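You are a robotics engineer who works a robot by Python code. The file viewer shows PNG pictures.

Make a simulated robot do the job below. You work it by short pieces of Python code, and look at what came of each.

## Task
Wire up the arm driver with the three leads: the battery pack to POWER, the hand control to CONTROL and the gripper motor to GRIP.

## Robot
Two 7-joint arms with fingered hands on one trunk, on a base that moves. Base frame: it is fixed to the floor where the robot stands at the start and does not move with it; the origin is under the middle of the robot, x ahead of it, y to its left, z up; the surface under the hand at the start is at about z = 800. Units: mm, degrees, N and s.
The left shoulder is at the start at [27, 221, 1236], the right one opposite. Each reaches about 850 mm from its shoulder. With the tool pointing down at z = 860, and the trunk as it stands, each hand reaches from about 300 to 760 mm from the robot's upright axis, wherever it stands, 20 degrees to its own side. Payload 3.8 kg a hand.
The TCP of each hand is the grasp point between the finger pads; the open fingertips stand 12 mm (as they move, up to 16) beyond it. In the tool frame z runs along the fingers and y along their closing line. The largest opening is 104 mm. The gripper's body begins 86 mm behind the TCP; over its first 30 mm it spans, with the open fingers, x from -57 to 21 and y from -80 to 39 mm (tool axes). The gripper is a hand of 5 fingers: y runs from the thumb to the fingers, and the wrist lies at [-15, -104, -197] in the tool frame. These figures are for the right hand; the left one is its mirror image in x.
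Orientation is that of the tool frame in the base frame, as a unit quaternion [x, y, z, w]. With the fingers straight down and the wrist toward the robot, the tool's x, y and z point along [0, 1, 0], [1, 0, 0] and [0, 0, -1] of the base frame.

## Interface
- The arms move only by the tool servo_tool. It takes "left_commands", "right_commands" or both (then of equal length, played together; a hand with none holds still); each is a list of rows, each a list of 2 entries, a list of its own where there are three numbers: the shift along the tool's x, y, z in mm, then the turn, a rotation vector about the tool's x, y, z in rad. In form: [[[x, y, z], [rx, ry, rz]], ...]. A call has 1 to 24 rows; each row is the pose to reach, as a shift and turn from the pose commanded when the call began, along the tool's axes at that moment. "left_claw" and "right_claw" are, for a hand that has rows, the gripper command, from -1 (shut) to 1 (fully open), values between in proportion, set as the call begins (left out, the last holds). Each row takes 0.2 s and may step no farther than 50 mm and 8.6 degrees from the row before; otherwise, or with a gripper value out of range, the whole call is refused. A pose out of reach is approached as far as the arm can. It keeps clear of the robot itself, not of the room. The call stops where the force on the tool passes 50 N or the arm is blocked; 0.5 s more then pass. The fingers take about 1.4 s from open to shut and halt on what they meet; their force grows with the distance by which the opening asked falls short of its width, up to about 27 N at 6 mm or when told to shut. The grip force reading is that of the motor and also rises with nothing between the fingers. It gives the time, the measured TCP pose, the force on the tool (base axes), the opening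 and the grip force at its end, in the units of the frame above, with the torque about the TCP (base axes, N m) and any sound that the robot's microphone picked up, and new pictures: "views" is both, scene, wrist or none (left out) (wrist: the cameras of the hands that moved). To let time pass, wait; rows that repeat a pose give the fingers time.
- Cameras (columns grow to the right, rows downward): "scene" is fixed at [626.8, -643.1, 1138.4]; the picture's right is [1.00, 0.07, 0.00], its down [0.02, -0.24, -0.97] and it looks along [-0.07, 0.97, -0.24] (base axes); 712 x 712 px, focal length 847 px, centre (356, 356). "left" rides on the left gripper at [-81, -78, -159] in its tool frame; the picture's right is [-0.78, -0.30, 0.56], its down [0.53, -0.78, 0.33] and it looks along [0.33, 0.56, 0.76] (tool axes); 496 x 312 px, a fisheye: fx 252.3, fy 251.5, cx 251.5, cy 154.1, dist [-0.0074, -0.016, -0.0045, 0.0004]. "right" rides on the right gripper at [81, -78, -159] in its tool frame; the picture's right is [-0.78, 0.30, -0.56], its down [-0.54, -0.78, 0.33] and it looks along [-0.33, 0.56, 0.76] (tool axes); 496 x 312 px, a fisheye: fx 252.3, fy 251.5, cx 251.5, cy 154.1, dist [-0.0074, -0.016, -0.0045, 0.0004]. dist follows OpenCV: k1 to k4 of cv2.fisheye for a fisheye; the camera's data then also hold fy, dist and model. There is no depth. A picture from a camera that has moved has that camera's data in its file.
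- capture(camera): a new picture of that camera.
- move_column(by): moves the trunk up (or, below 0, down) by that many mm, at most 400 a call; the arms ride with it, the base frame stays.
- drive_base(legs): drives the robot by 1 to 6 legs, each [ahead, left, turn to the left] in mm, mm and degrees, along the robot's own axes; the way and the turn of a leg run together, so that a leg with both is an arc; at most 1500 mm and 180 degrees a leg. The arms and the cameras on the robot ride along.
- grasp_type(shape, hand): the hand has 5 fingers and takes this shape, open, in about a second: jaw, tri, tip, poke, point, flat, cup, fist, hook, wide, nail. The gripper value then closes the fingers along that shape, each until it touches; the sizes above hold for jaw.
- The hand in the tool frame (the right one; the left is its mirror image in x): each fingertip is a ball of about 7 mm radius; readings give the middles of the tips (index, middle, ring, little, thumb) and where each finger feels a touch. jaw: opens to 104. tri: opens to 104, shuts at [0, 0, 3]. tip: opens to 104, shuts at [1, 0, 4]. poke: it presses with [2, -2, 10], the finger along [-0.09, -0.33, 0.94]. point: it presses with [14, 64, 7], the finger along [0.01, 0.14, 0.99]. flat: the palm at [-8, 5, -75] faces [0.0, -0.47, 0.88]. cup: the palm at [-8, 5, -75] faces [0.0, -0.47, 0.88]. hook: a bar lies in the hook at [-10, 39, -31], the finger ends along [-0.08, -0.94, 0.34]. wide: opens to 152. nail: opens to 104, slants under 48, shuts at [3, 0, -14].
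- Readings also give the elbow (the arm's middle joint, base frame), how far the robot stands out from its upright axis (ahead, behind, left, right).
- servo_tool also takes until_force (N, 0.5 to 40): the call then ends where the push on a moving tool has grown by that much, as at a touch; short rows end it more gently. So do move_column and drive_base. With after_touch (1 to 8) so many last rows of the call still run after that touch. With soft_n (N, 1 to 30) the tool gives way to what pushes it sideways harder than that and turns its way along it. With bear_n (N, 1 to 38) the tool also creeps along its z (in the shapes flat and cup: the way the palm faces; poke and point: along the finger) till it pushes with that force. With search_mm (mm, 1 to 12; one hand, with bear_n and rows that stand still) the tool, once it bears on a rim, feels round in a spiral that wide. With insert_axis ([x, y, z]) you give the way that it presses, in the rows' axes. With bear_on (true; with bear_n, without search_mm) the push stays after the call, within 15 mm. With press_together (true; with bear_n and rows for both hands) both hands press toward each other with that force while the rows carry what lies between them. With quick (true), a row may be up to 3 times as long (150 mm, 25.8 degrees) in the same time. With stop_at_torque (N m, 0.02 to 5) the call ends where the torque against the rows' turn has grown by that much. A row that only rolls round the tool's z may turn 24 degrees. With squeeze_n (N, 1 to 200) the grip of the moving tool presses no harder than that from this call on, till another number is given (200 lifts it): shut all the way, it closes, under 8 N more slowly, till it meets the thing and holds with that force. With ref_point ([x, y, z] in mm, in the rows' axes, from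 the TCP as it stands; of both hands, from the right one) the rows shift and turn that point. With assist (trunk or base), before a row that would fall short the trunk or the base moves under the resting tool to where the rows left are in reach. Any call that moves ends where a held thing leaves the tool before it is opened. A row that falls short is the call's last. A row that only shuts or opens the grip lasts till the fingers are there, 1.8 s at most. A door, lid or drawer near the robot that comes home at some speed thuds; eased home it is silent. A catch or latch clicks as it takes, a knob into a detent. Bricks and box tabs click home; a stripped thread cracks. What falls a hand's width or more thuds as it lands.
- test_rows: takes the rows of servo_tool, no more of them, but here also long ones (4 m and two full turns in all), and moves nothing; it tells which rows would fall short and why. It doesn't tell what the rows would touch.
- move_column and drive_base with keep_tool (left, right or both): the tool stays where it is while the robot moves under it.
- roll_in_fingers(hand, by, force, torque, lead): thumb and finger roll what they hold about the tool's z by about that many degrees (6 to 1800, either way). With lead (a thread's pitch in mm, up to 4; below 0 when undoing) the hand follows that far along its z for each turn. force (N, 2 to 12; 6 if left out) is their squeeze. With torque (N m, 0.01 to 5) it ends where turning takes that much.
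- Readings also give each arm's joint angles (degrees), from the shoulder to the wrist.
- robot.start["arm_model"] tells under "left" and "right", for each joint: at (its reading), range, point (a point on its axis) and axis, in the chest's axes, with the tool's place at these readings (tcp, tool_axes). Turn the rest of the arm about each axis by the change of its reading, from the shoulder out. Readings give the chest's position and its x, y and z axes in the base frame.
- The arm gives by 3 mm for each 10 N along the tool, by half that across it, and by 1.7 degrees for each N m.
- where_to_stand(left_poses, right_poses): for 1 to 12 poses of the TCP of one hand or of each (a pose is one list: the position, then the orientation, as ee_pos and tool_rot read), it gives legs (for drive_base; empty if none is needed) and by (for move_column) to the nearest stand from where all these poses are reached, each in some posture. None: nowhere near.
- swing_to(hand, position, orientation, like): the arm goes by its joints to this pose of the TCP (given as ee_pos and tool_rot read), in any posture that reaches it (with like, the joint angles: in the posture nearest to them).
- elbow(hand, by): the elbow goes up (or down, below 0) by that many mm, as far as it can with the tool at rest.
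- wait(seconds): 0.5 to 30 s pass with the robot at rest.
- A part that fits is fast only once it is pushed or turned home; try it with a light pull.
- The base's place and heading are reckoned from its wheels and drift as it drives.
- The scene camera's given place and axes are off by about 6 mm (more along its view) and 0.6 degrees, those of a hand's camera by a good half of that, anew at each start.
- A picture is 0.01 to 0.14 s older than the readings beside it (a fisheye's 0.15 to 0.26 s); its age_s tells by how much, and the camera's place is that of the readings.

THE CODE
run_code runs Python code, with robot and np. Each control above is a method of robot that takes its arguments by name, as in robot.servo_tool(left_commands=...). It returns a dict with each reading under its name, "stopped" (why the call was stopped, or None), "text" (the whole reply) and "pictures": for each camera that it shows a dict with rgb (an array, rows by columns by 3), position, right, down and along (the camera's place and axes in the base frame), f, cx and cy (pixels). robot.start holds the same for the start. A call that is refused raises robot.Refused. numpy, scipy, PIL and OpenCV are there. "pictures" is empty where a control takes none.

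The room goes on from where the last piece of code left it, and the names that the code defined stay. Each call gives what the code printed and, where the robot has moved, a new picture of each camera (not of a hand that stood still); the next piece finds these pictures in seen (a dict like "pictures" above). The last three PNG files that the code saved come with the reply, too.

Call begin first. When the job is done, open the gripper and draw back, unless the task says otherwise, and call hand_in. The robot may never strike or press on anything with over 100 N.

Request:
begin()

```text
The code runs in /workdir/runs/start0.
time: 0.0
left_ee_pos: [583.5, 221.1, 1041.0]
left_tool_rot: [0.707, 0.707, 0.0, 0.0]
left_wrist_force: [0.7, -0.1, 0.2]
left_torque: [0.01, 0.02, -0.01]
left_opening: 103.5
left_grasp_force: 0.0
left_shape: jaw
left_fingertips: [[-6.3, 58.2, 2.1], [11.6, 59.4, 3.4], [28.0, 60.5, 0.3], [43.7, 57.5, -19.2], [0.1, -58.5, 1.8]]
left_joint angles: [42.6, 16.8, -10.9, 97.8, 17.0, -96.6, 12.7]
left_elbow: [229.2, 297.9, 1035.9]
right_ee_pos: [490.2, -76.0, 1106.2]
right_tool_rot: [0.707, 0.707, 0.001, 0.0]
right_wrist_force: [-0.1, 0.6, -0.1]
right_torque: [0.0, -0.02, 0.04]
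right_opening: 103.5
right_grasp_force: 0.0
right_shape: jaw
right_fingertips: [[5.7, 57.7, 3.0], [-11.5, 59.4, 3.8], [-27.1, 58.7, 0.0], [-43.5, 57.6, -19.9], [0.6, -58.7, 2.1]]
right_joint angles: [88.2, 40.1, -73.0, 114.0, 56.7, -91.7, 68.5]
right_elbow: [267.8, -387.7, 1220.4]
trunk travel left (down, up): [-310.0, 147.0]
robot x, y, heading: [-1.2, -1.2, -0.1]
stands out: [660.0, 353.0, 364.0, 455.0]
chest position: [-12.3, -0.4, 1239.0]
chest axes: [[0.9983, 0.0, -0.0585], [0.0, 1.0, 0.0], [0.0585, 0.0, 0.9983]]
at 0 s; pictures: scene, right, left
```

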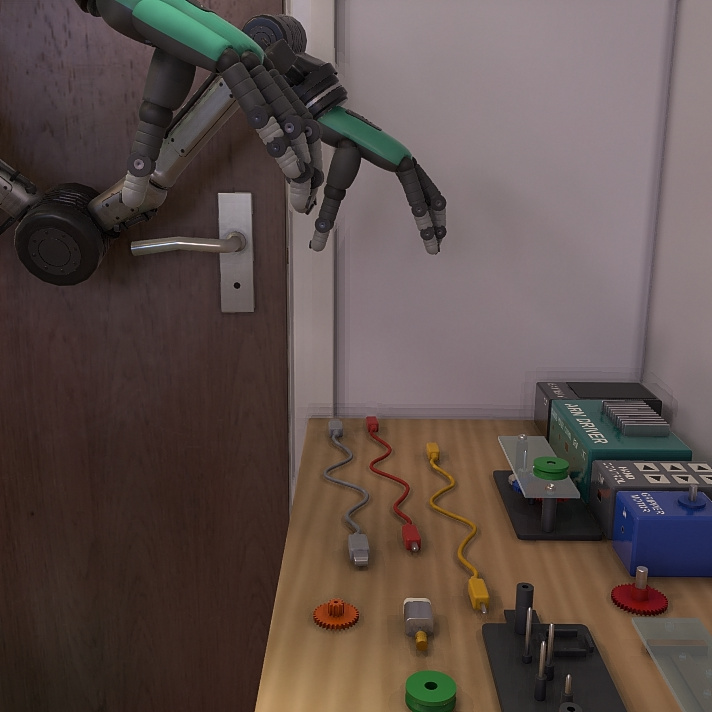

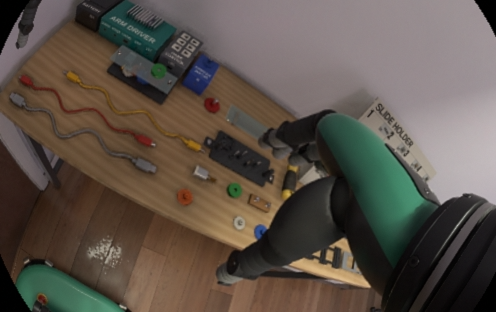

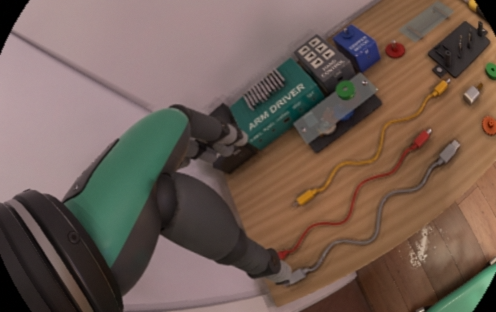

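```python
import numpy as np, cv2, os
from PIL import Image
print(os.getcwd())
print(robot.start.keys())
P=robot.start['pictures']
for k,v in P.items():
    print(k,{a:(b if a!='rgb' else b.shape) for a,b in v.items()})
def save(img,name,box=None,s=3):
    im=Image.fromarray(np.asarray(img).astype(np.uint8))
    if box is not None: im=im.crop(box)
    im=im.resize((int(im.width*s),int(im.height*s)),Image.BICUBIC)
    im.save(name)
save(P['scene']['rgb'],'a.png',(300,360,712,712),3)
save(P['left']['rgb'],'b.png',None,3)
save(P['right']['rgb'],'c.png',None,3)
print(robot.start['arm_model'])
```

```text
/workdir/runs/start0
dict_keys(['stopped', 'text', 'time', 'left_ee_pos', 'left_tool_rot', 'left_wrist_force', 'left_torque', 'left_opening', 'left_grasp_force', 'left_shape', 'left_fingertips', 'left_joint angles', 'left_elbow', 'right_ee_pos', 'right_tool_rot', 'right_wrist_force', 'right_torque', 'right_opening', 'right_grasp_force', 'right_shape', 'right_fingertips', 'right_joint angles', 'right_elbow', 'trunk travel left (down, up)', 'robot x, y, heading', 'stands out', 'chest position', 'chest axes', 'pictures', 'arm_model'])
scene {'position': array([ 626.8, -643.1, 1138.4]), 'right': array([0.9976, 0.0693, 0.    ]), 'down': array([ 0.0164, -0.2368, -0.9714]), 'along': array([-0.0673,  0.9691, -0.2374]), 'f': 846.7, 'cx': 356.0, 'cy': 356.0, 'age_s': 0.107, 'rgb': (712, 712, 3)}
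right {'position': array([ 412.5,    5.4, 1266.1]), 'right': array([ 0.297 , -0.776 ,  0.5564]), 'down': array([-0.7774, -0.5349, -0.3309]), 'along': array([ 0.5544, -0.3343, -0.7622]), 'f': 252.3, 'cx': 251.5, 'cy': 154.1, 'fy': 251.5, 'dist': array([-0.0074, -0.016 , -0.0045,  0.0004]), 'model': 'fisheye', 'age_s': 0.241, 'rgb': (312, 496, 3)}
left {'position': array([ 506.1,  139.3, 1197.9]), 'right': array([-0.2973, -0.7773, -0.5546]), 'down': array([-0.7777,  0.534 , -0.3317]), 'along': array([ 0.554 ,  0.3327, -0.7632]), 'f': 252.3, 'cx': 251.5, 'cy': 154.1, 'fy': 251.5, 'dist': array([-0.0074, -0.016 , -0.0045,  0.0004]), 'model': 'fisheye', 'age_s': 0.184, 'rgb': (312, 496, 3)}
{'left': {'at': [42.56, 16.77, -10.88, 97.82, 17.01, -96.56, 12.7], 'range': [[-66.0, 170.0], [-23.0, 147.0], [-147.0, 147.0], [2.0, 144.0], [-164.0, 164.0], [-115.0, 115.0], [-172.0, 172.0]], 'point': [[39.7, 152.1, 0.2], [39.7, 221.1, 0.2], [96.4, 246.4, -61.5], [251.3, 300.0, -187.2], [343.1, 284.8, -130.4], [491.4, 236.1, 29.0], [527.0, 236.1, -13.0]], 'axis': [[0.0, -1.0, 0.0], [0.7364, 0.0, 0.6765], [-0.6478, -0.2885, 0.7051], [0.0526, -0.9403, -0.3363], [-0.6648, 0.2183, -0.7144], [-0.1676, -0.9755, -0.1421], [-0.6472, 0.0001, 0.7623]], 'slides': [False, False, False, False, False, False, False], 'tcp': [607.1, 221.1, -161.9], 'tool_axes': [[0.0001, 1.0, -0.0001], [0.9983, -0.0001, 0.0581], [0.0581, -0.0001, -0.9983]]}, 'right': {'at': [88.21, 40.1, -73.02, 114.02, 56.73, -91.68, 68.55], 'range': [[-66.0, 170.0], [-23.0, 147.0], [-147.0, 147.0], [2.0, 144.0], [-164.0, 164.0], [-115.0, 115.0], [-172.0, 172.0]], 'point': [[39.7, -152.1, 0.2], [39.7, -221.1, 0.2], [106.7, -277.5, -1.8], [281.4, -387.5, 1.4], [336.9, -298.5, 31.2], [394.7, -91.0, 89.0], [430.3, -91.0, 47.0]], 'axis': [[0.0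, -1.0, 0.0], [-0.031, 0.0, -0.9995], [0.7646, -0.6441, -0.0237], [-0.1584, -0.2234, 0.9618], [0.2595, 0.9304, 0.2589], [0.7096, -0.3655, 0.6024], [0.6472, 0.0001, -0.7623]], 'slides': [False, False, False, False, False, False, False], 'tcp': [510.4, -76.0, -101.9], 'tool_axes': [[-0.0002, 1.0, -0.0001], [0.9983, 0.0002, 0.0581], [0.0581, -0.0001, -0.9983]]}}
at 0 s; pictures: a.png, b.png, c.png
```

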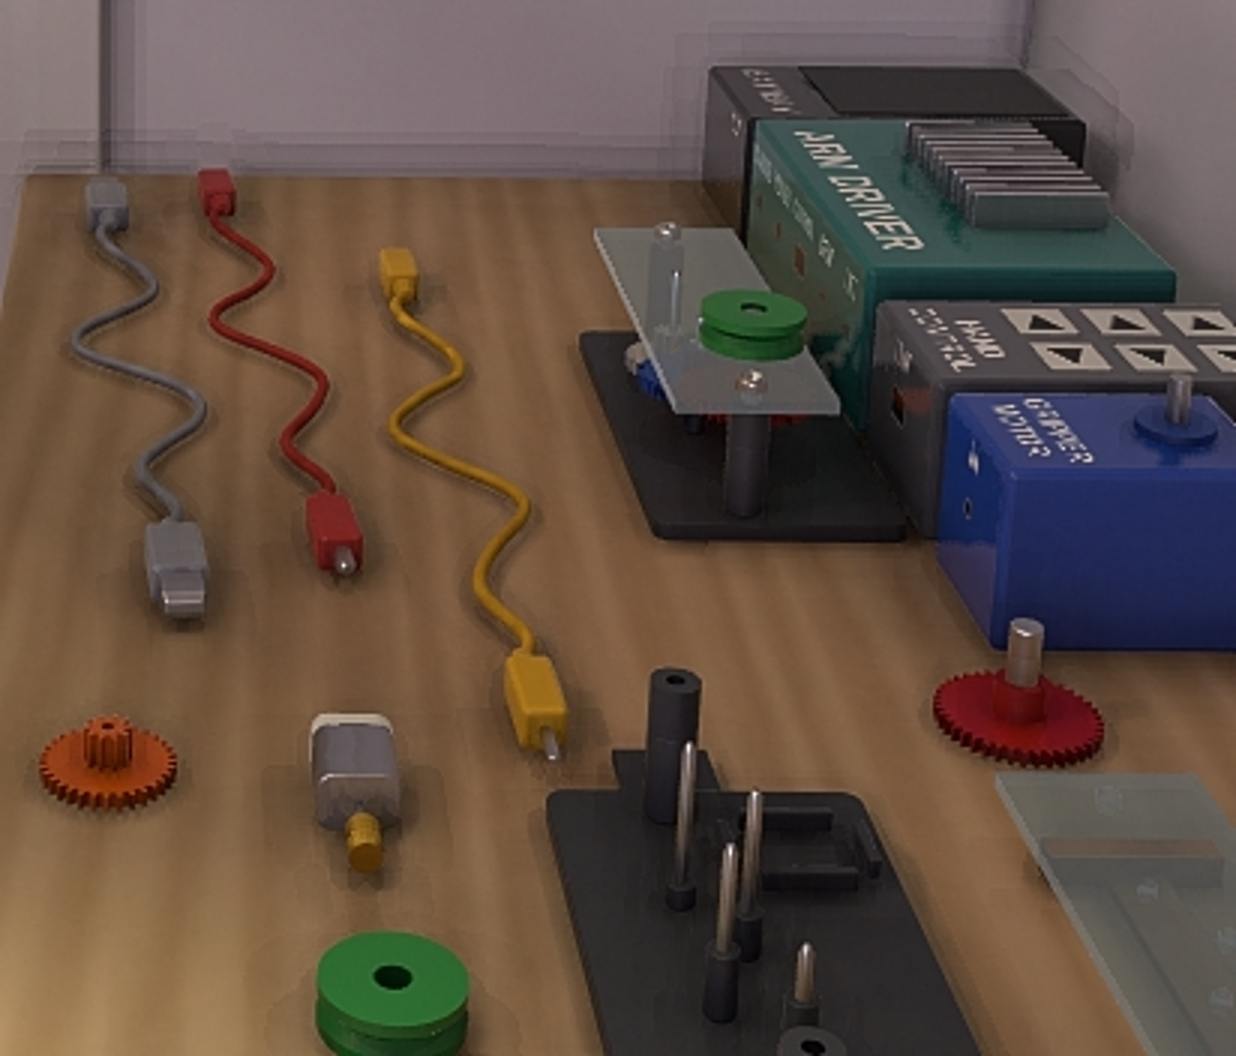

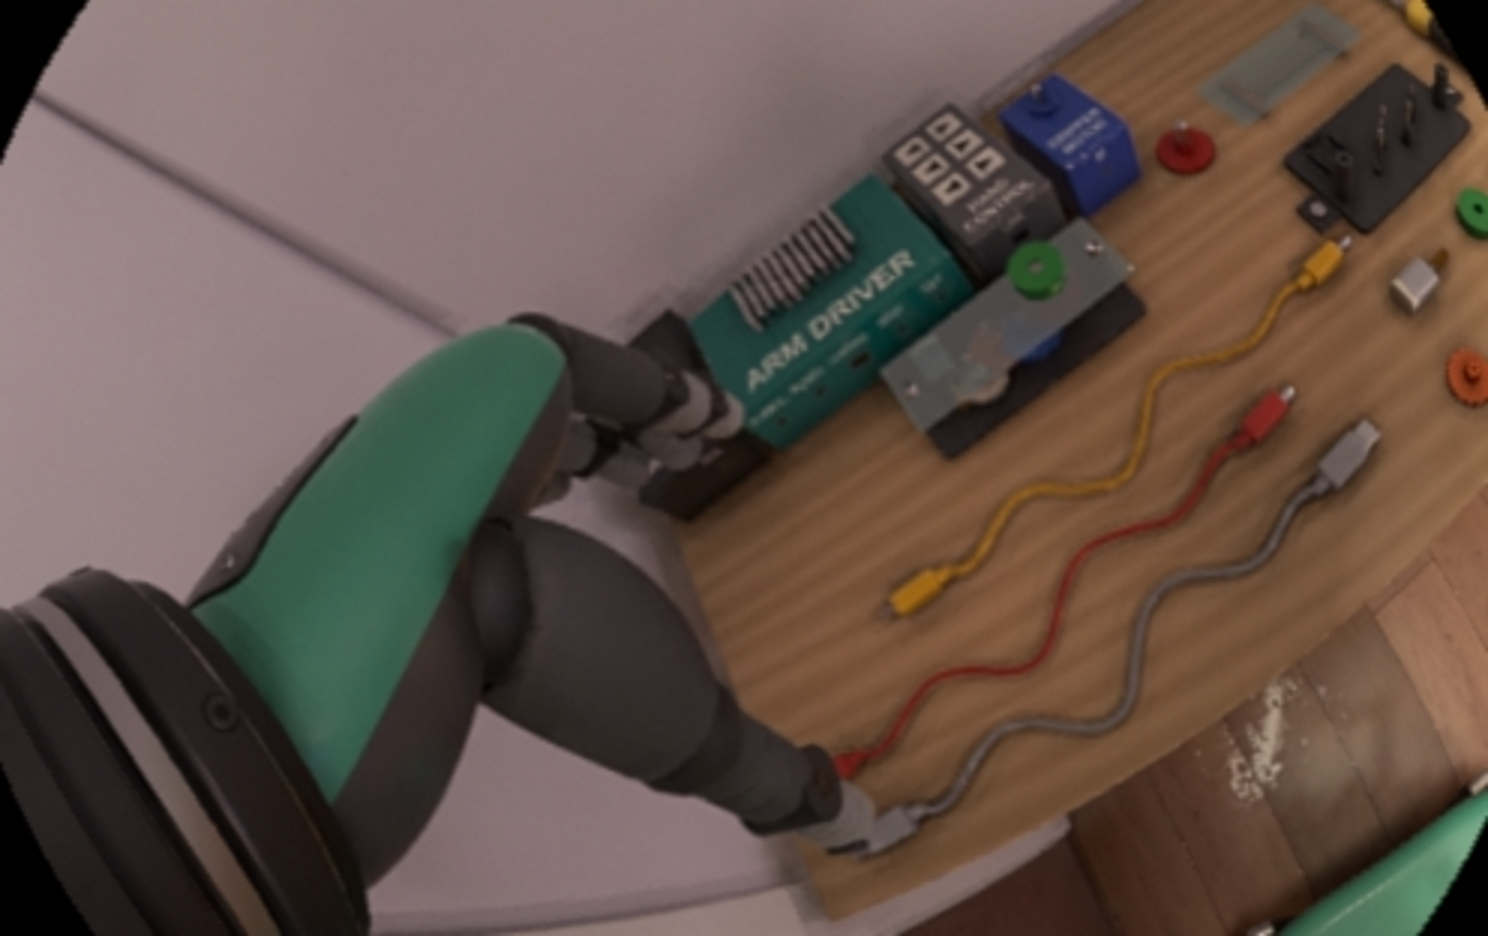

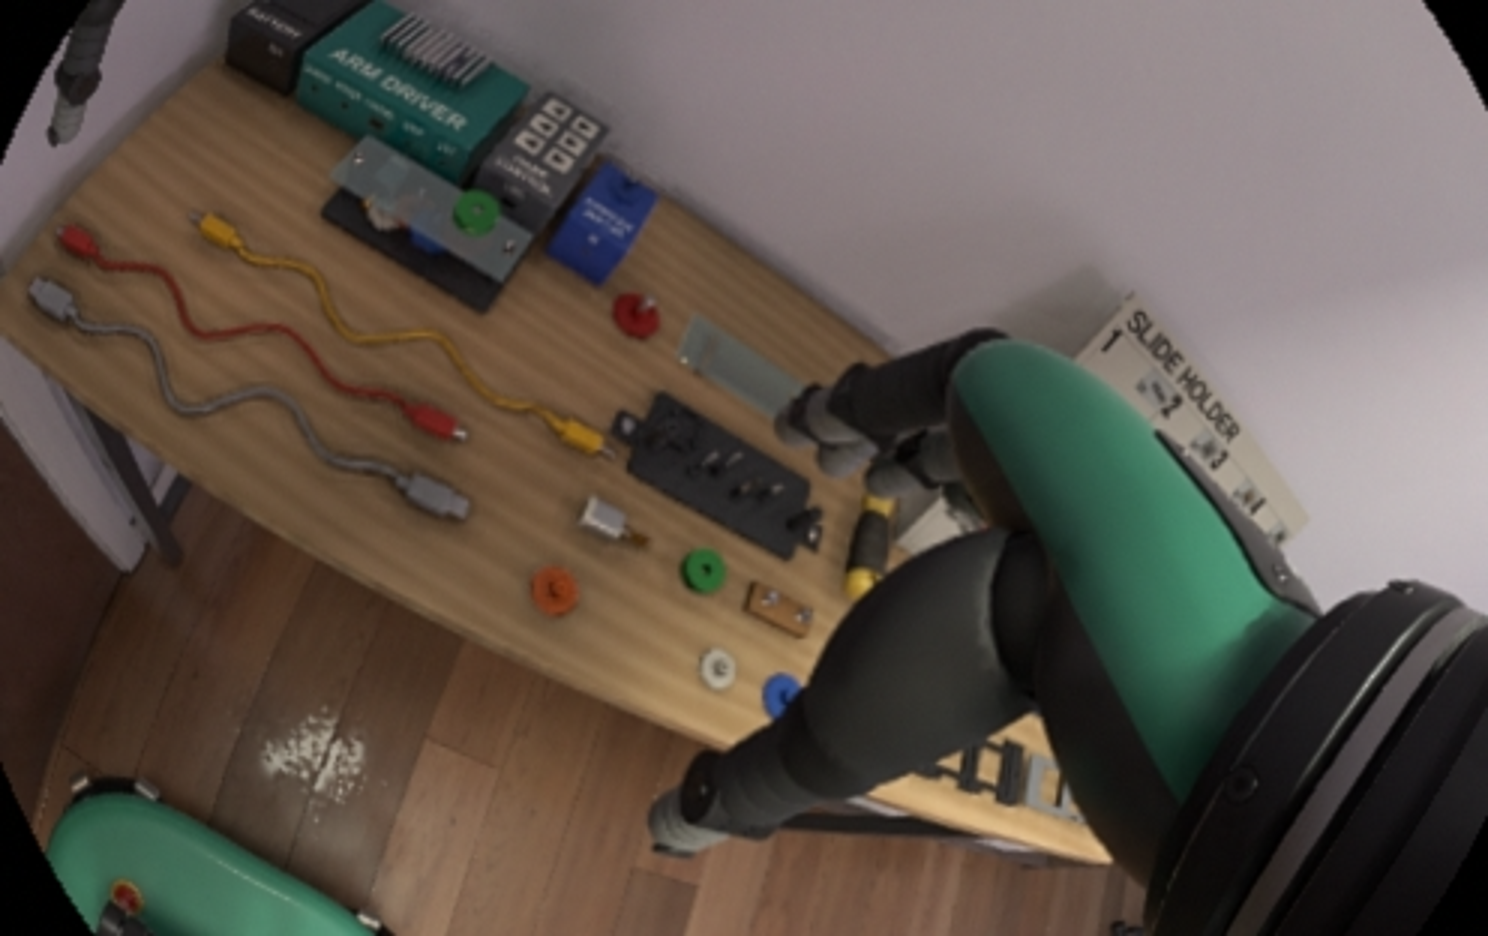

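```python
from scipy.spatial.transform import Rotation as Rot
from PIL import ImageDraw
def camR(c): return np.array([c['right'],c['down'],c['along']],float)
def proj(c,X):
    X=np.asarray(X,float); p=(X-np.asarray(c['position']))@camR(c).T
    if c.get('model')=='fisheye':
        r=np.hypot(p[...,0],p[...,1]); th=np.arctan2(r,p[...,2]); k=c['dist']
        td=th*(1+k[0]*th**2+k[1]*th**4+k[2]*th**6+k[3]*th**8)
        s=td/np.maximum(r,1e-9)
        u=c['f']*p[...,0]*s+c['cx']; v=c['fy']*p[...,1]*s+c['cy']
        u=np.where(th>1.35,-1000,u)
        return np.stack([u,v],-1)
    return np.stack([c['f']*p[...,0]/p[...,2]+c['cx'],c['f']*p[...,1]/p[...,2]+c['cy']],-1)
def ray(c,uv):
    u,v=uv
    if c.get('model')=='fisheye':
        x=(u-c['cx'])/c['f']; y=(v-c['cy'])/c['fy']; td=np.hypot(x,y); k=c['dist']; th=td
        for i in range(20): th=td/(1+k[0]*th**2+k[1]*th**4+k[2]*th**6+k[3]*th**8)
        d=np.array([x/td*np.sin(th),y/td*np.sin(th),np.cos(th)])
    else:
        d=np.array([(u-c['cx'])/c['f'],(v-c['cy'])/c['f'],1]); d/=np.linalg.norm(d)
    d=camR(c).T@d
    return d/np.linalg.norm(d)
def onz(c,uv,z):
    d=ray(c,uv); o=np.asarray(c['position']); return o+d*(z-o[2])/d[2]
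def onplane(c,uv,p0,n):
    d=ray(c,uv); o=np.asarray(c['position']); return o+d*np.dot(np.asarray(p0)-o,n)/np.dot(d,n)
def tri(obs):
    A=np.zeros((3,3)); b=np.zeros(3)
    for c,uv in obs:
        d=ray(c,uv); M=np.eye(3)-np.outer(d,d); A+=M; b+=M@np.asarray(c['position'])
    X=np.linalg.solve(A,b)
    return X,[np.round(proj(c,X)-np.array(uv),1) for c,uv in obs]
def planeview(c,o,eu,ev,urange,vrange,s):
    # image columns along eu, rows along ev
    us=np.arange(urange[0],urange[1],1/s); vs=np.arange(vrange[0],vrange[1],1/s)
    U,V=np.meshgrid(us,vs)
    X=np.asarray(o,float)+U[...,None]*np.asarray(eu,float)+V[...,None]*np.asarray(ev,float)
    uv=proj(c,X).astype(np.float32)
    return cv2.remap(np.ascontiguousarray(c['rgb']),uv[...,0],uv[...,1],cv2.INTER_CUBIC)
def ortho(c,z,xr,yr,s=2,name=None,grid=50,gain=1.0):
    # up = +x, left = +y
    img=planeview(c,[0,0,z],[0,-1,0],[-1,0,0],(-yr[1],-yr[0]),(-xr[1],-xr[0]),s)
    img=np.clip(img*gain,0,255).astype(np.uint8)
    im=Image.fromarray(img); d=ImageDraw.Draw(im,'RGBA')
    if grid:
        for x in np.arange(np.ceil(xr[0]/grid)*grid,xr[1],grid):
            v=(xr[1]-x)*s; d.line([(0,v),(im.width,v)],fill=(255,255,255,60)); d.text((2,v),str(int(x)),fill=(255,255,0))
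        for y in np.arange(np.ceil(yr[0]/grid)*grid,yr[1],grid):
            u=(yr[1]-y)*s; d.line([(u,0),(u,im.height)],fill=(255,255,255,60)); d.text((u+2,2),str(int(y)),fill=(0,255,255))
    if name: im.save(name)
    return im
S0,L0,R0=P['scene'],P['left'],P['right']
def sc(u,v): return (300+u/3,360+v/3)
def f3(u,v): return (u/3,v/3)
print('green pulley',tri([(S0,sc(753,308)),(L0,f3(1036,267)),(R0,f3(478,211))]))
print('orange gear',tri([(S0,sc(108,725)),(L0,f3(1473,370)),(R0,f3(555,590))]))
print('yellow near plug',tri([(S0,sc(535,690)),(L0,f3(1323,263)),(R0,f3(580,436))]))
print('red near plug',tri([(S0,sc(333,522)),(L0,f3(1265,416)),(R0,f3(432,420))]))
print('grey near plug',tri([(S0,sc(176,550)),(L0,f3(1343,460)),(R0,f3(428,493))]))
print('yellow far plug',tri([(S0,sc(398,268)),(L0,f3(917,592)),(R0,f3(218,230))]))
print('red far plug',tri([(S0,sc(216,185)),(R0,f3(78,241))]))
print('grey far plug',tri([(S0,sc(106,195)),(R0,f3(52,298))]))
print('screw a',tri([(S0,sc(667,232)),(L0,f3(912,388)),(R0,f3(358,159))]))
print('screw b',tri([(S0,sc(752,383)),(L0,f3(1094,247)),(R0,f3(510,245))]))
ortho(L0,800,(480,950),(-250,480),2,'a.png')
ortho(R0,800,(480,950),(-250,480),2,'b.png')
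ortho(S0,800,(480,950),(-250,480),2,'c.png')
```

```text
green pulley (array([752.01520714,  88.66565392, 860.91657089]), [array([-1. ,  1.9]), array([ 1.2, -0.8]), array([-0.6, -1.5])])
orange gear (array([571.04967628, -92.37218004, 818.45776278]), [array([-4.1,  2. ]), array([ 0.5, -0.4]), array([-0.1, -1.9])])
yellow near plug (array([677.04786828, -60.79306878, 814.25903622]), [array([-2.2,  2. ]), array([ 0.5, -0.7]), array([-0.4, -1.2])])
red near plug (array([625.68074696,  30.13062528, 815.10909108]), [array([-2.1,  1.5]), array([ 0.5, -0.4]), array([-0.1, -1.3])])
grey near plug (array([581.6315937 ,   7.70686631, 815.80822195]), [array([-2.6,  1.6]), array([ 0.5, -0.8]), array([-0.4, -1.5])])
yellow far plug (array([648.43331472, 240.18484836, 816.13072309]), [array([-1.4,  1.5]), array([ 1.2, -0.9]), array([-0.6, -1.6])])
red far plug (array([576.56041226, 320.4727577 , 820.42678588]), [array([-2.1,  1.1]), array([ 0.6, -1.3])])
grey far plug (array([534.15176262, 303.06520969, 821.24392   ]), [array([-2.1,  1. ]), array([ 0.5, -1.4])])
screw a (array([738.07778887, 184.22971504, 851.76915727]), [array([-1. ,  1.5]), array([ 1. , -0.4]), array([-0.2, -1.4])])
screw b (array([748.09522571,  54.91648949, 851.93899013]), [array([0.1, 0.5]), array([ 0.5, -0.6]), array([-0.7, -0.3])])
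at 0 s; pictures: a.png, b.png, c.png
```

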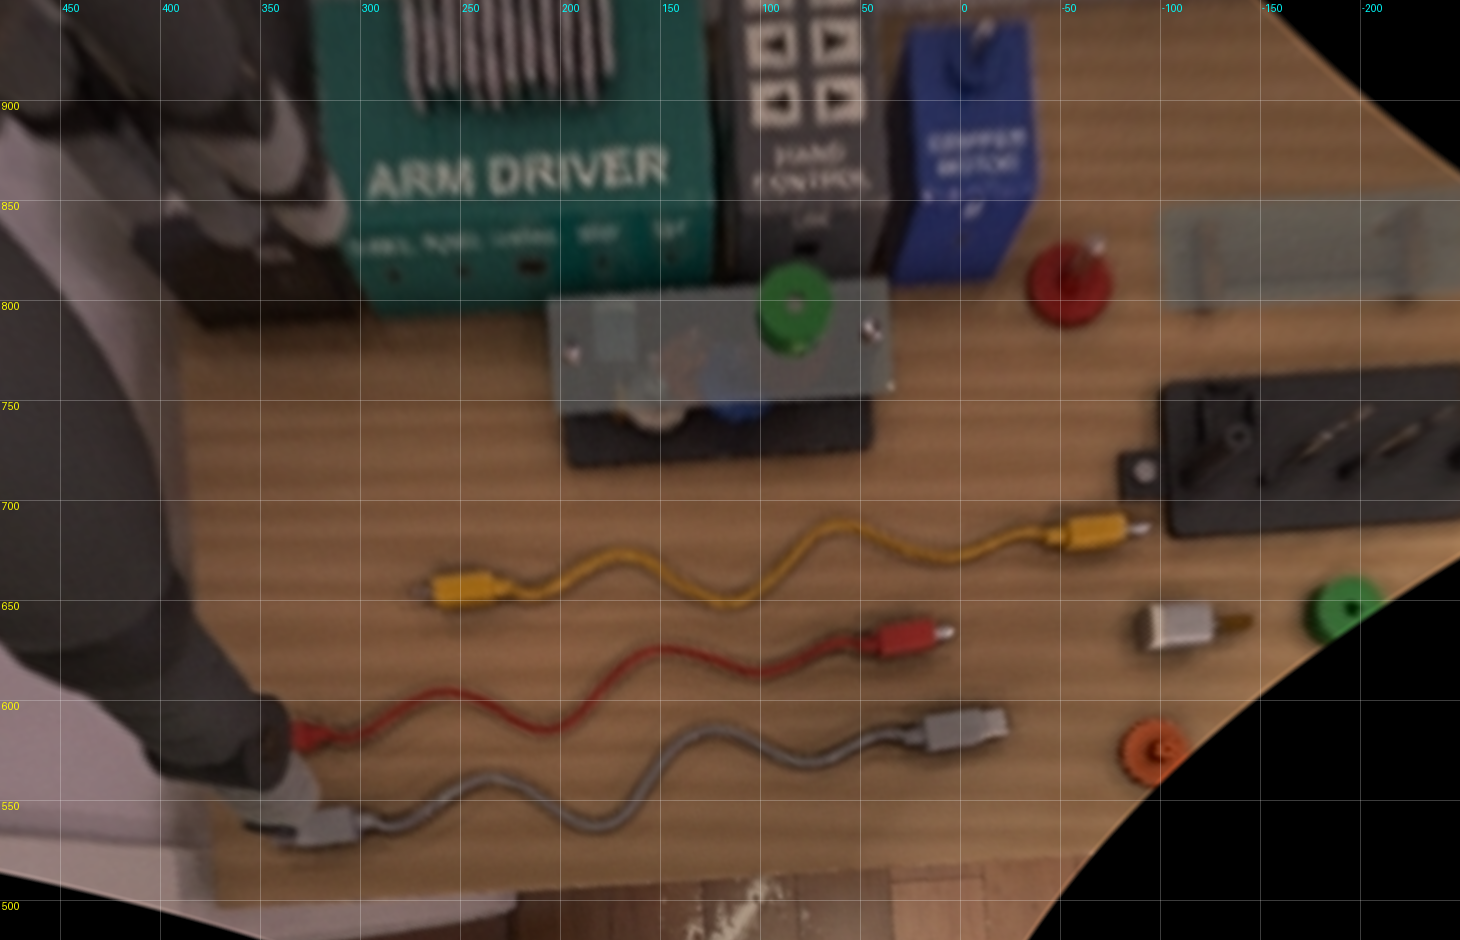

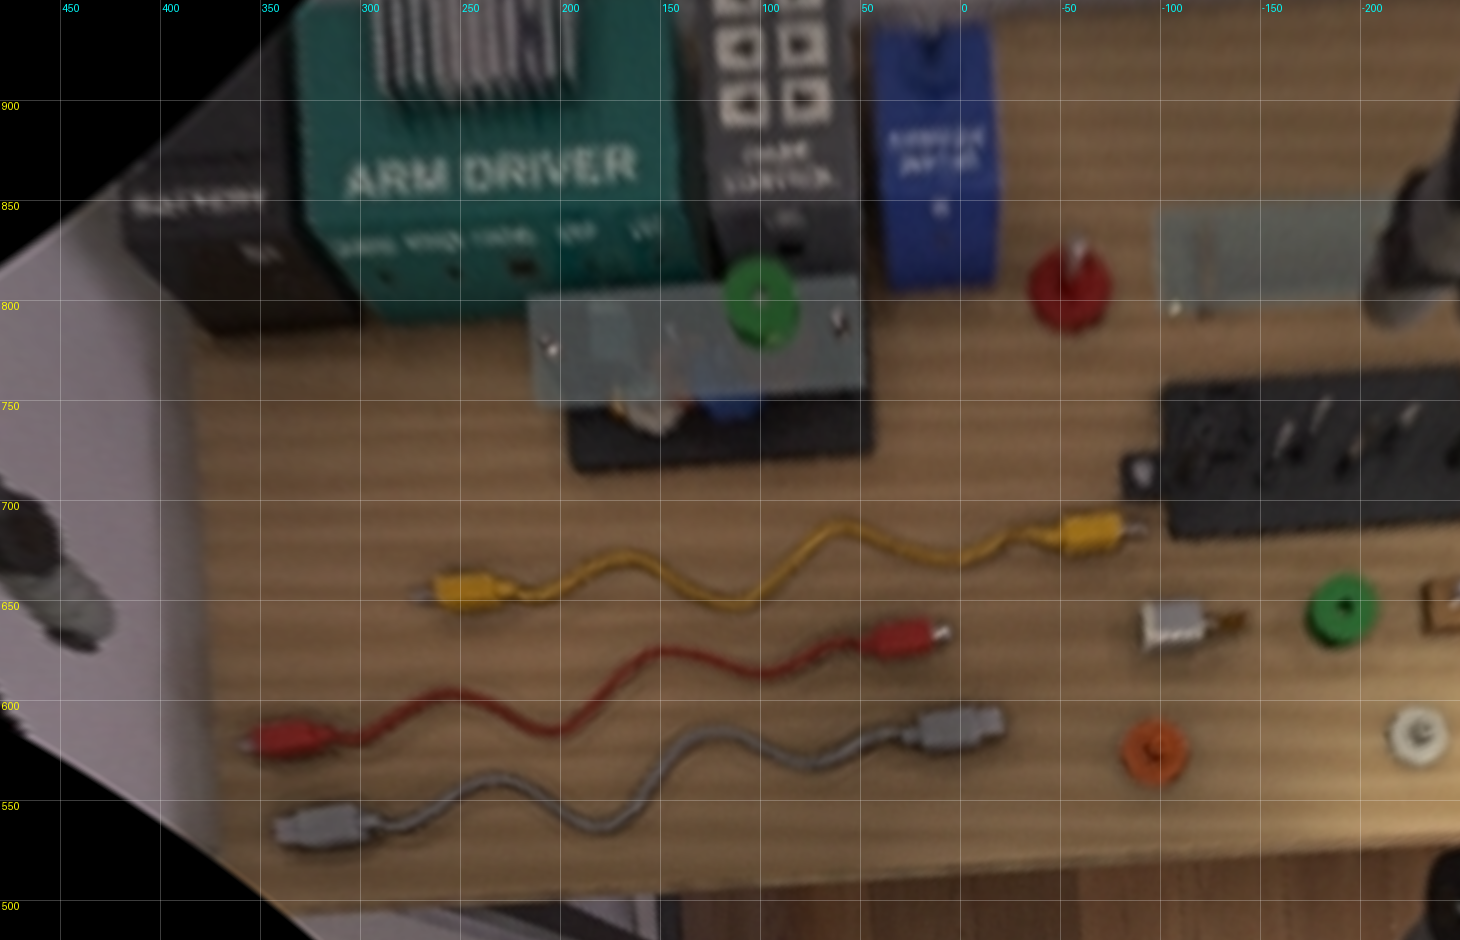

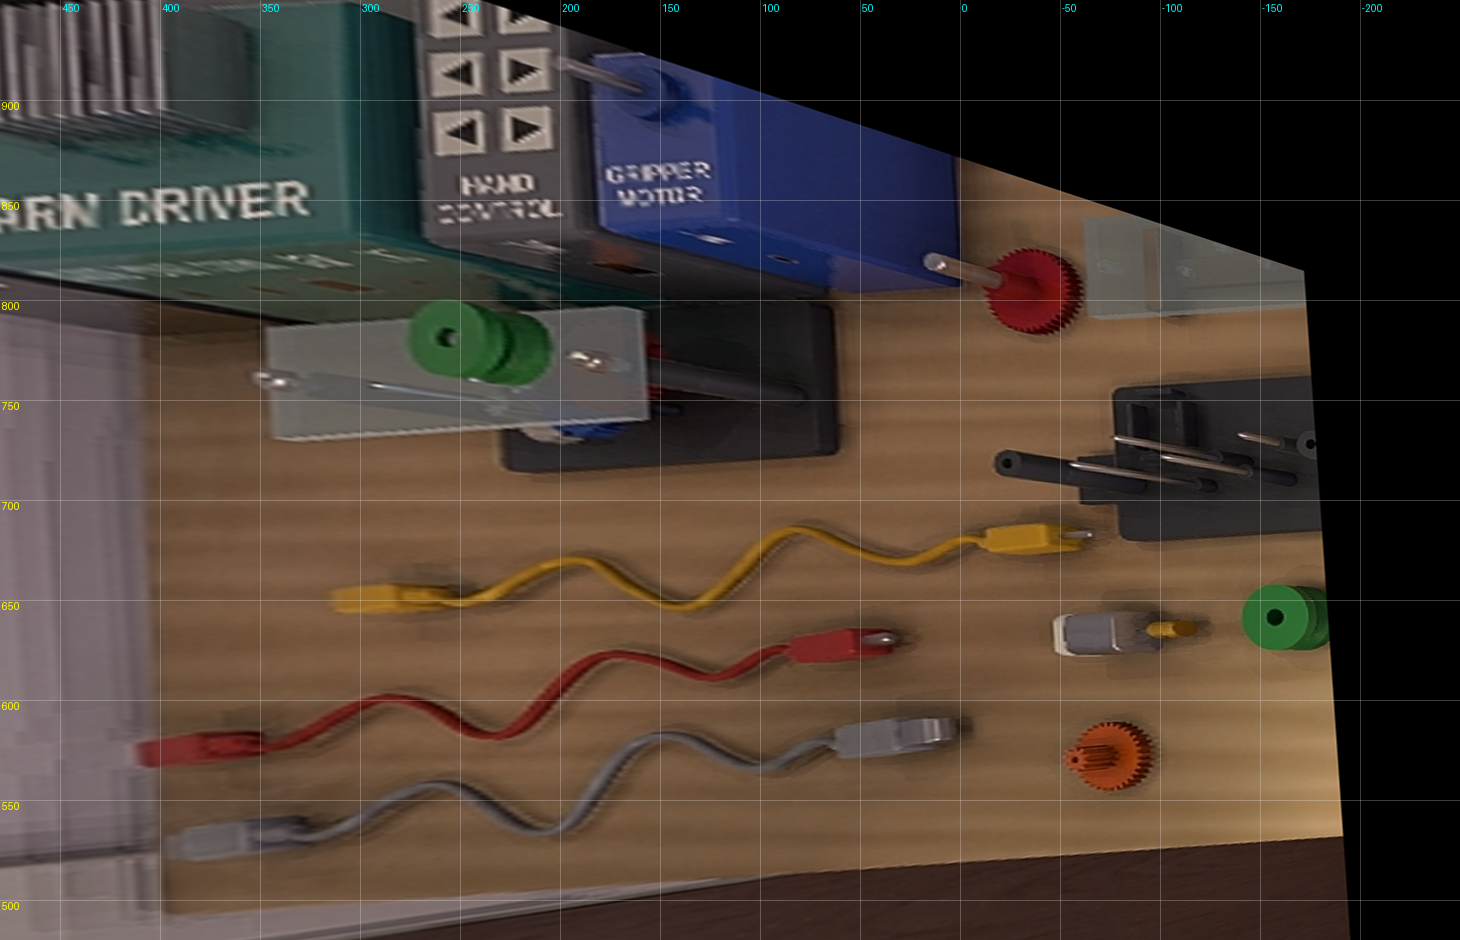

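```python
np.set_printoptions(precision=1,suppress=True,linewidth=160)
def planeof(c,a,b):
    n=np.cross(ray(c,a),ray(c,b)); n/=np.linalg.norm(n); return n,np.dot(n,c['position'])
n1,d1=planeof(S0,(678,2),(644,380)); n2,d2=planeof(L0,f3(40,97),f3(450,330))
for z in (900,1100):
    print('corner',np.linalg.solve(np.array([n1,n2,[0,0,1]]),[d1,d2,z]))
n1,d1=planeof(S0,(336,5),(335,410)); n2,d2=planeof(L0,f3(400,922),f3(790,882))
for z in (900,1100):
    print('door frame',np.linalg.solve(np.array([n1,n2,[0,0,1]]),[d1,d2,z]))
for y in (340,380,420): print(y,'handle',onplane(S0,(133,248),[0,y,0],[0,1,0]),onplane(S0,(236,242),[0,y,0],[0,1,0]))
print(robot.start['text'])
```

```text
corner [922.1 424.3 900. ]
corner [ 923.6  425.3 1100. ]
door frame [528.9 389.3 900. ]
door frame [ 531.6  378.3 1100. ]
340 handle [ 294.   340.  1024.7] [ 417.6  340.  1032.7]
380 handle [ 280.4  380.  1020. ] [ 409.1  380.  1028.4]
420 handle [ 266.9  420.  1015.4] [ 400.6  420.  1024.1]
time: 0.0
left_ee_pos: [583.5, 221.1, 1041.0]
left_tool_rot: [0.707, 0.707, 0.0, 0.0]
left_wrist_force: [0.7, -0.1, 0.2]
left_torque: [0.01, 0.02, -0.01]
left_opening: 103.5
left_grasp_force: 0.0
left_shape: jaw
left_fingertips: [[-6.3, 58.2, 2.1], [11.6, 59.4, 3.4], [28.0, 60.5, 0.3], [43.7, 57.5, -19.2], [0.1, -58.5, 1.8]]
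left_joint angles: [42.6, 16.8, -10.9, 97.8, 17.0, -96.6, 12.7]
left_elbow: [229.2, 297.9, 1035.9]
right_ee_pos: [490.2, -76.0, 1106.2]
right_tool_rot: [0.707, 0.707, 0.001, 0.0]
right_wrist_force: [-0.1, 0.6, -0.1]
right_torque: [0.0, -0.02, 0.04]
right_opening: 103.5
right_grasp_force: 0.0
right_shape: jaw
right_fingertips: [[5.7, 57.7, 3.0], [-11.5, 59.4, 3.8], [-27.1, 58.7, 0.0], [-43.5, 57.6, -19.9], [0.6, -58.7, 2.1]]
right_joint angles: [88.2, 40.1, -73.0, 114.0, 56.7, -91.7, 68.5]
right_elbow: [267.8, -387.7, 1220.4]
trunk travel left (down, up): [-310.0, 147.0]
robot x, y, heading: [-1.2, -1.2, -0.1]
stands out: [660.0, 353.0, 364.0, 455.0]
chest position: [-12.3, -0.4, 1239.0]
chest axes: [[0.9983, 0.0, -0.0585], [0.0, 1.0, 0.0], [0.0585, 0.0, 0.9983]]
at 0 s; pictures: none, as the robot has not moved
```

```python
import time, pickle
ST=dict(robot.start); LOG=[]
def upd(r):
    for k,v in r.items():
        if k!='pictures': ST[k]=v
    if r.get('stopped'): print('STOPPED:',r['stopped'])
    for line in r.get('text','').split('\n'):
        if any(w in line.lower() for w in ('sound','heard','click','thud','microphone')): print('  >>',line)
    return r
def pose(h): return np.array(ST[h+'_ee_pos'],float),Rot.from_quat(ST[h+'_tool_rot'])
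AM=robot.start['arm_model']
def fk(h,q=None,st=None):
    st=st or ST
    m=AM[h]; q=np.array(st[h+'_joint angles'] if q is None else q,float)
    R=np.eye(3); t=np.zeros(3); pts=[]; axs=[]
    for i in range(7):
        p=R@np.array(m['point'][i])+t; a=R@np.array(m['axis'][i]); pts.append(p); axs.append(a)
        Ri=Rot.from_rotvec(a/np.linalg.norm(a)*np.radians(q[i]-m['at'][i])).as_matrix()
        R=Ri@R; t=Ri@(t-p)+p
    tcp=R@np.array(m['tcp'])+t; T=R@np.array(m['tool_axes']).T
    C=np.array(st['chest axes']).T; c=np.array(st['chest position'])
    return np.array(pts)@C.T+c, C@tcp+c, C@T
print(fk('right')); print(fk('left'))
for sh in ('tip','nail','tri'):
    r=upd(robot.grasp_type(shape=sh,hand='right'))
    print(sh,r['right_opening'],r['right_fingertips'])
    for cl in (-0.4,-0.75):
        r=upd(robot.servo_tool(right_commands=[[[0,0,0],[0,0,0]]],right_claw=cl))
        print('  ',cl,r['right_opening'],r['right_fingertips'])
    c=robot.capture(camera='scene')['pictures']['scene']
    save(c['rgb'],sh+'.png',(40,0,440,300),3)
print(r['text'])
```

```text
(array([[  27.3, -152.5, 1236.9],
       [  27.3, -221.5, 1236.9],
       [  94.1, -277.9, 1230.9],
       [ 268.7, -387.9, 1223.9],
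       [ 325.9, -298.9, 1250.4],
       [ 387. ,  -91.5, 1304.8],
       [ 420.1,  -91.5, 1260.8]]), array([ 491.4,  -76.6, 1107.5]), array([[-0.,  1., -0.],
       [ 1.,  0., -0.],
       [-0., -0., -1.]]))
(array([[  27.3,  151.7, 1236.9],
       [  27.3,  220.7, 1236.9],
       [  80.4,  246. , 1172. ],
       [ 227.7,  299.7, 1037.6],
       [ 322.7,  284.5, 1088.9],
       [ 480. ,  235.8, 1239.4],
       [ 513.1,  235.8, 1195.4]]), array([ 584.3,  221. , 1042. ]), array([[-0.,  1., -0.],
       [ 1.,  0.,  0.],
       [ 0., -0., -1.]]))
tip 103.0 [[0.8, 58.0, 2.9], [-9.0, -3.3, -43.6], [-24.9, -8.4, -49.9], [-36.8, -8.3, -56.1], [0.6, -58.7, 2.1]]
   -0.4 26.3 [[1.2, 19.2, 4.3], [-8.4, -3.2, -47.8], [-24.5, -6.9, -54.2], [-36.5, -9.6, -61.6], [0.1, -22.7, 2.8]]
   -0.75 11.7 [[1.9, 5.9, 2.1], [-9.0, -3.3, -49.9], [-24.7, -7.0, -57.9], [-35.0, -8.8, -65.2], [0.8, -6.1, 0.8]]
nail 95.4 [[0.0, 55.8, 3.0], [-9.8, -3.7, -47.6], [-25.1, -7.1, -54.9], [-36.3, -8.0, -61.7], [0.0, -58.2, 1.8]]
   -0.4 30.8 [[2.5, 23.0, -12.8], [-9.8, -3.7, -47.6], [-25.2, -7.8, -55.6], [-36.3, -8.0, -61.7], [1.4, -24.4, -14.6]]
   -0.75 14.0 [[2.5, 13.6, -14.0], [-9.8, -3.7, -47.6], [-25.2, -7.8, -55.6], [-36.3, -8.0, -61.7], [2.6, -15.4, -15.8]]
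tri 93.1 [[8.2, 55.7, 4.3], [-7.6, 52.6, 4.1], [-25.2, -7.8, -55.6], [-36.3, -8.0, -61.7], [1.0, -58.3, 2.5]]
   -0.4 33.1 [[8.3, 22.8, 4.3], [-9.1, 22.0, 3.6], [-25.5, -7.3, -54.6], [-36.0, -8.0, -60.8], [0.4, -22.4, 3.5]]
   -0.75 11.5 [[8.7, 12.8, 3.9], [-8.8, 13.8, 4.4], [-25.4, -6.4, -56.1], [-35.9, -8.0, -61.5], [0.7, -13.1, 3.1]]
time: 12.9
left_ee_pos: [583.5, 221.1, 1041.0]
left_tool_rot: [0.707, 0.707, 0.0, 0.0]
left_wrist_force: [0.0, -0.1, 0.4]
left_mean force: [-0.1, -0.14, -0.12]
left_torque: [0.0, 0.03, -0.01]
left_opening: 103.5
left_grasp_force: 0.0
left_shape: jaw
left_fingertips: [[-6.3, 58.2, 2.1], [11.6, 59.4, 3.4], [28.0, 60.5, 0.3], [43.7, 57.5, -19.2], [0.1, -58.5, 1.8]]
left_joint angles: [42.6, 16.8, -10.9, 97.8, 17.0, -96.6, 12.7]
left_elbow: [229.2, 297.9, 1035.9]
right_ee_pos: [490.2, -76.0, 1106.3]
right_tool_rot: [0.707, 0.707, 0.001, 0.0]
right_wrist_force: [1.1, 0.0, 0.5]
right_mean force: [0.12, -0.2, -0.18]
right_torque: [-0.04, -0.01, 0.01]
right_opening: 11.5
right_grasp_force: 0.0
right_shape: tri
right_fingertips: [[8.7, 12.8, 3.9], [-8.8, 13.8, 4.4], [-25.4, -6.4, -56.1], [-35.9, -8.0, -61.5], [0.7, -13.1, 3.1]]
right_joint angles: [88.2, 40.1, -73.0, 114.0, 56.7, -91.7, 68.6]
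right_elbow: [267.8, -387.7, 1220.4]
right joints allow a turn about the tool's z of: [140.0, -200.0]
trunk travel left (down, up): [-310.0, 147.0]
robot x, y, heading: [-1.2, -1.2, -0.1]
stands out: [660.0, 353.0, 364.0, 455.0]
chest position: [-12.3, -0.4, 1239.0]
chest axes: [[0.9983, 0.0, -0.0585], [0.0, 1.0, 0.0], [0.0585, 0.0, 0.9983]]
at 13 s; pictures: scene, right, tip.png, nail.png, tri.png
```

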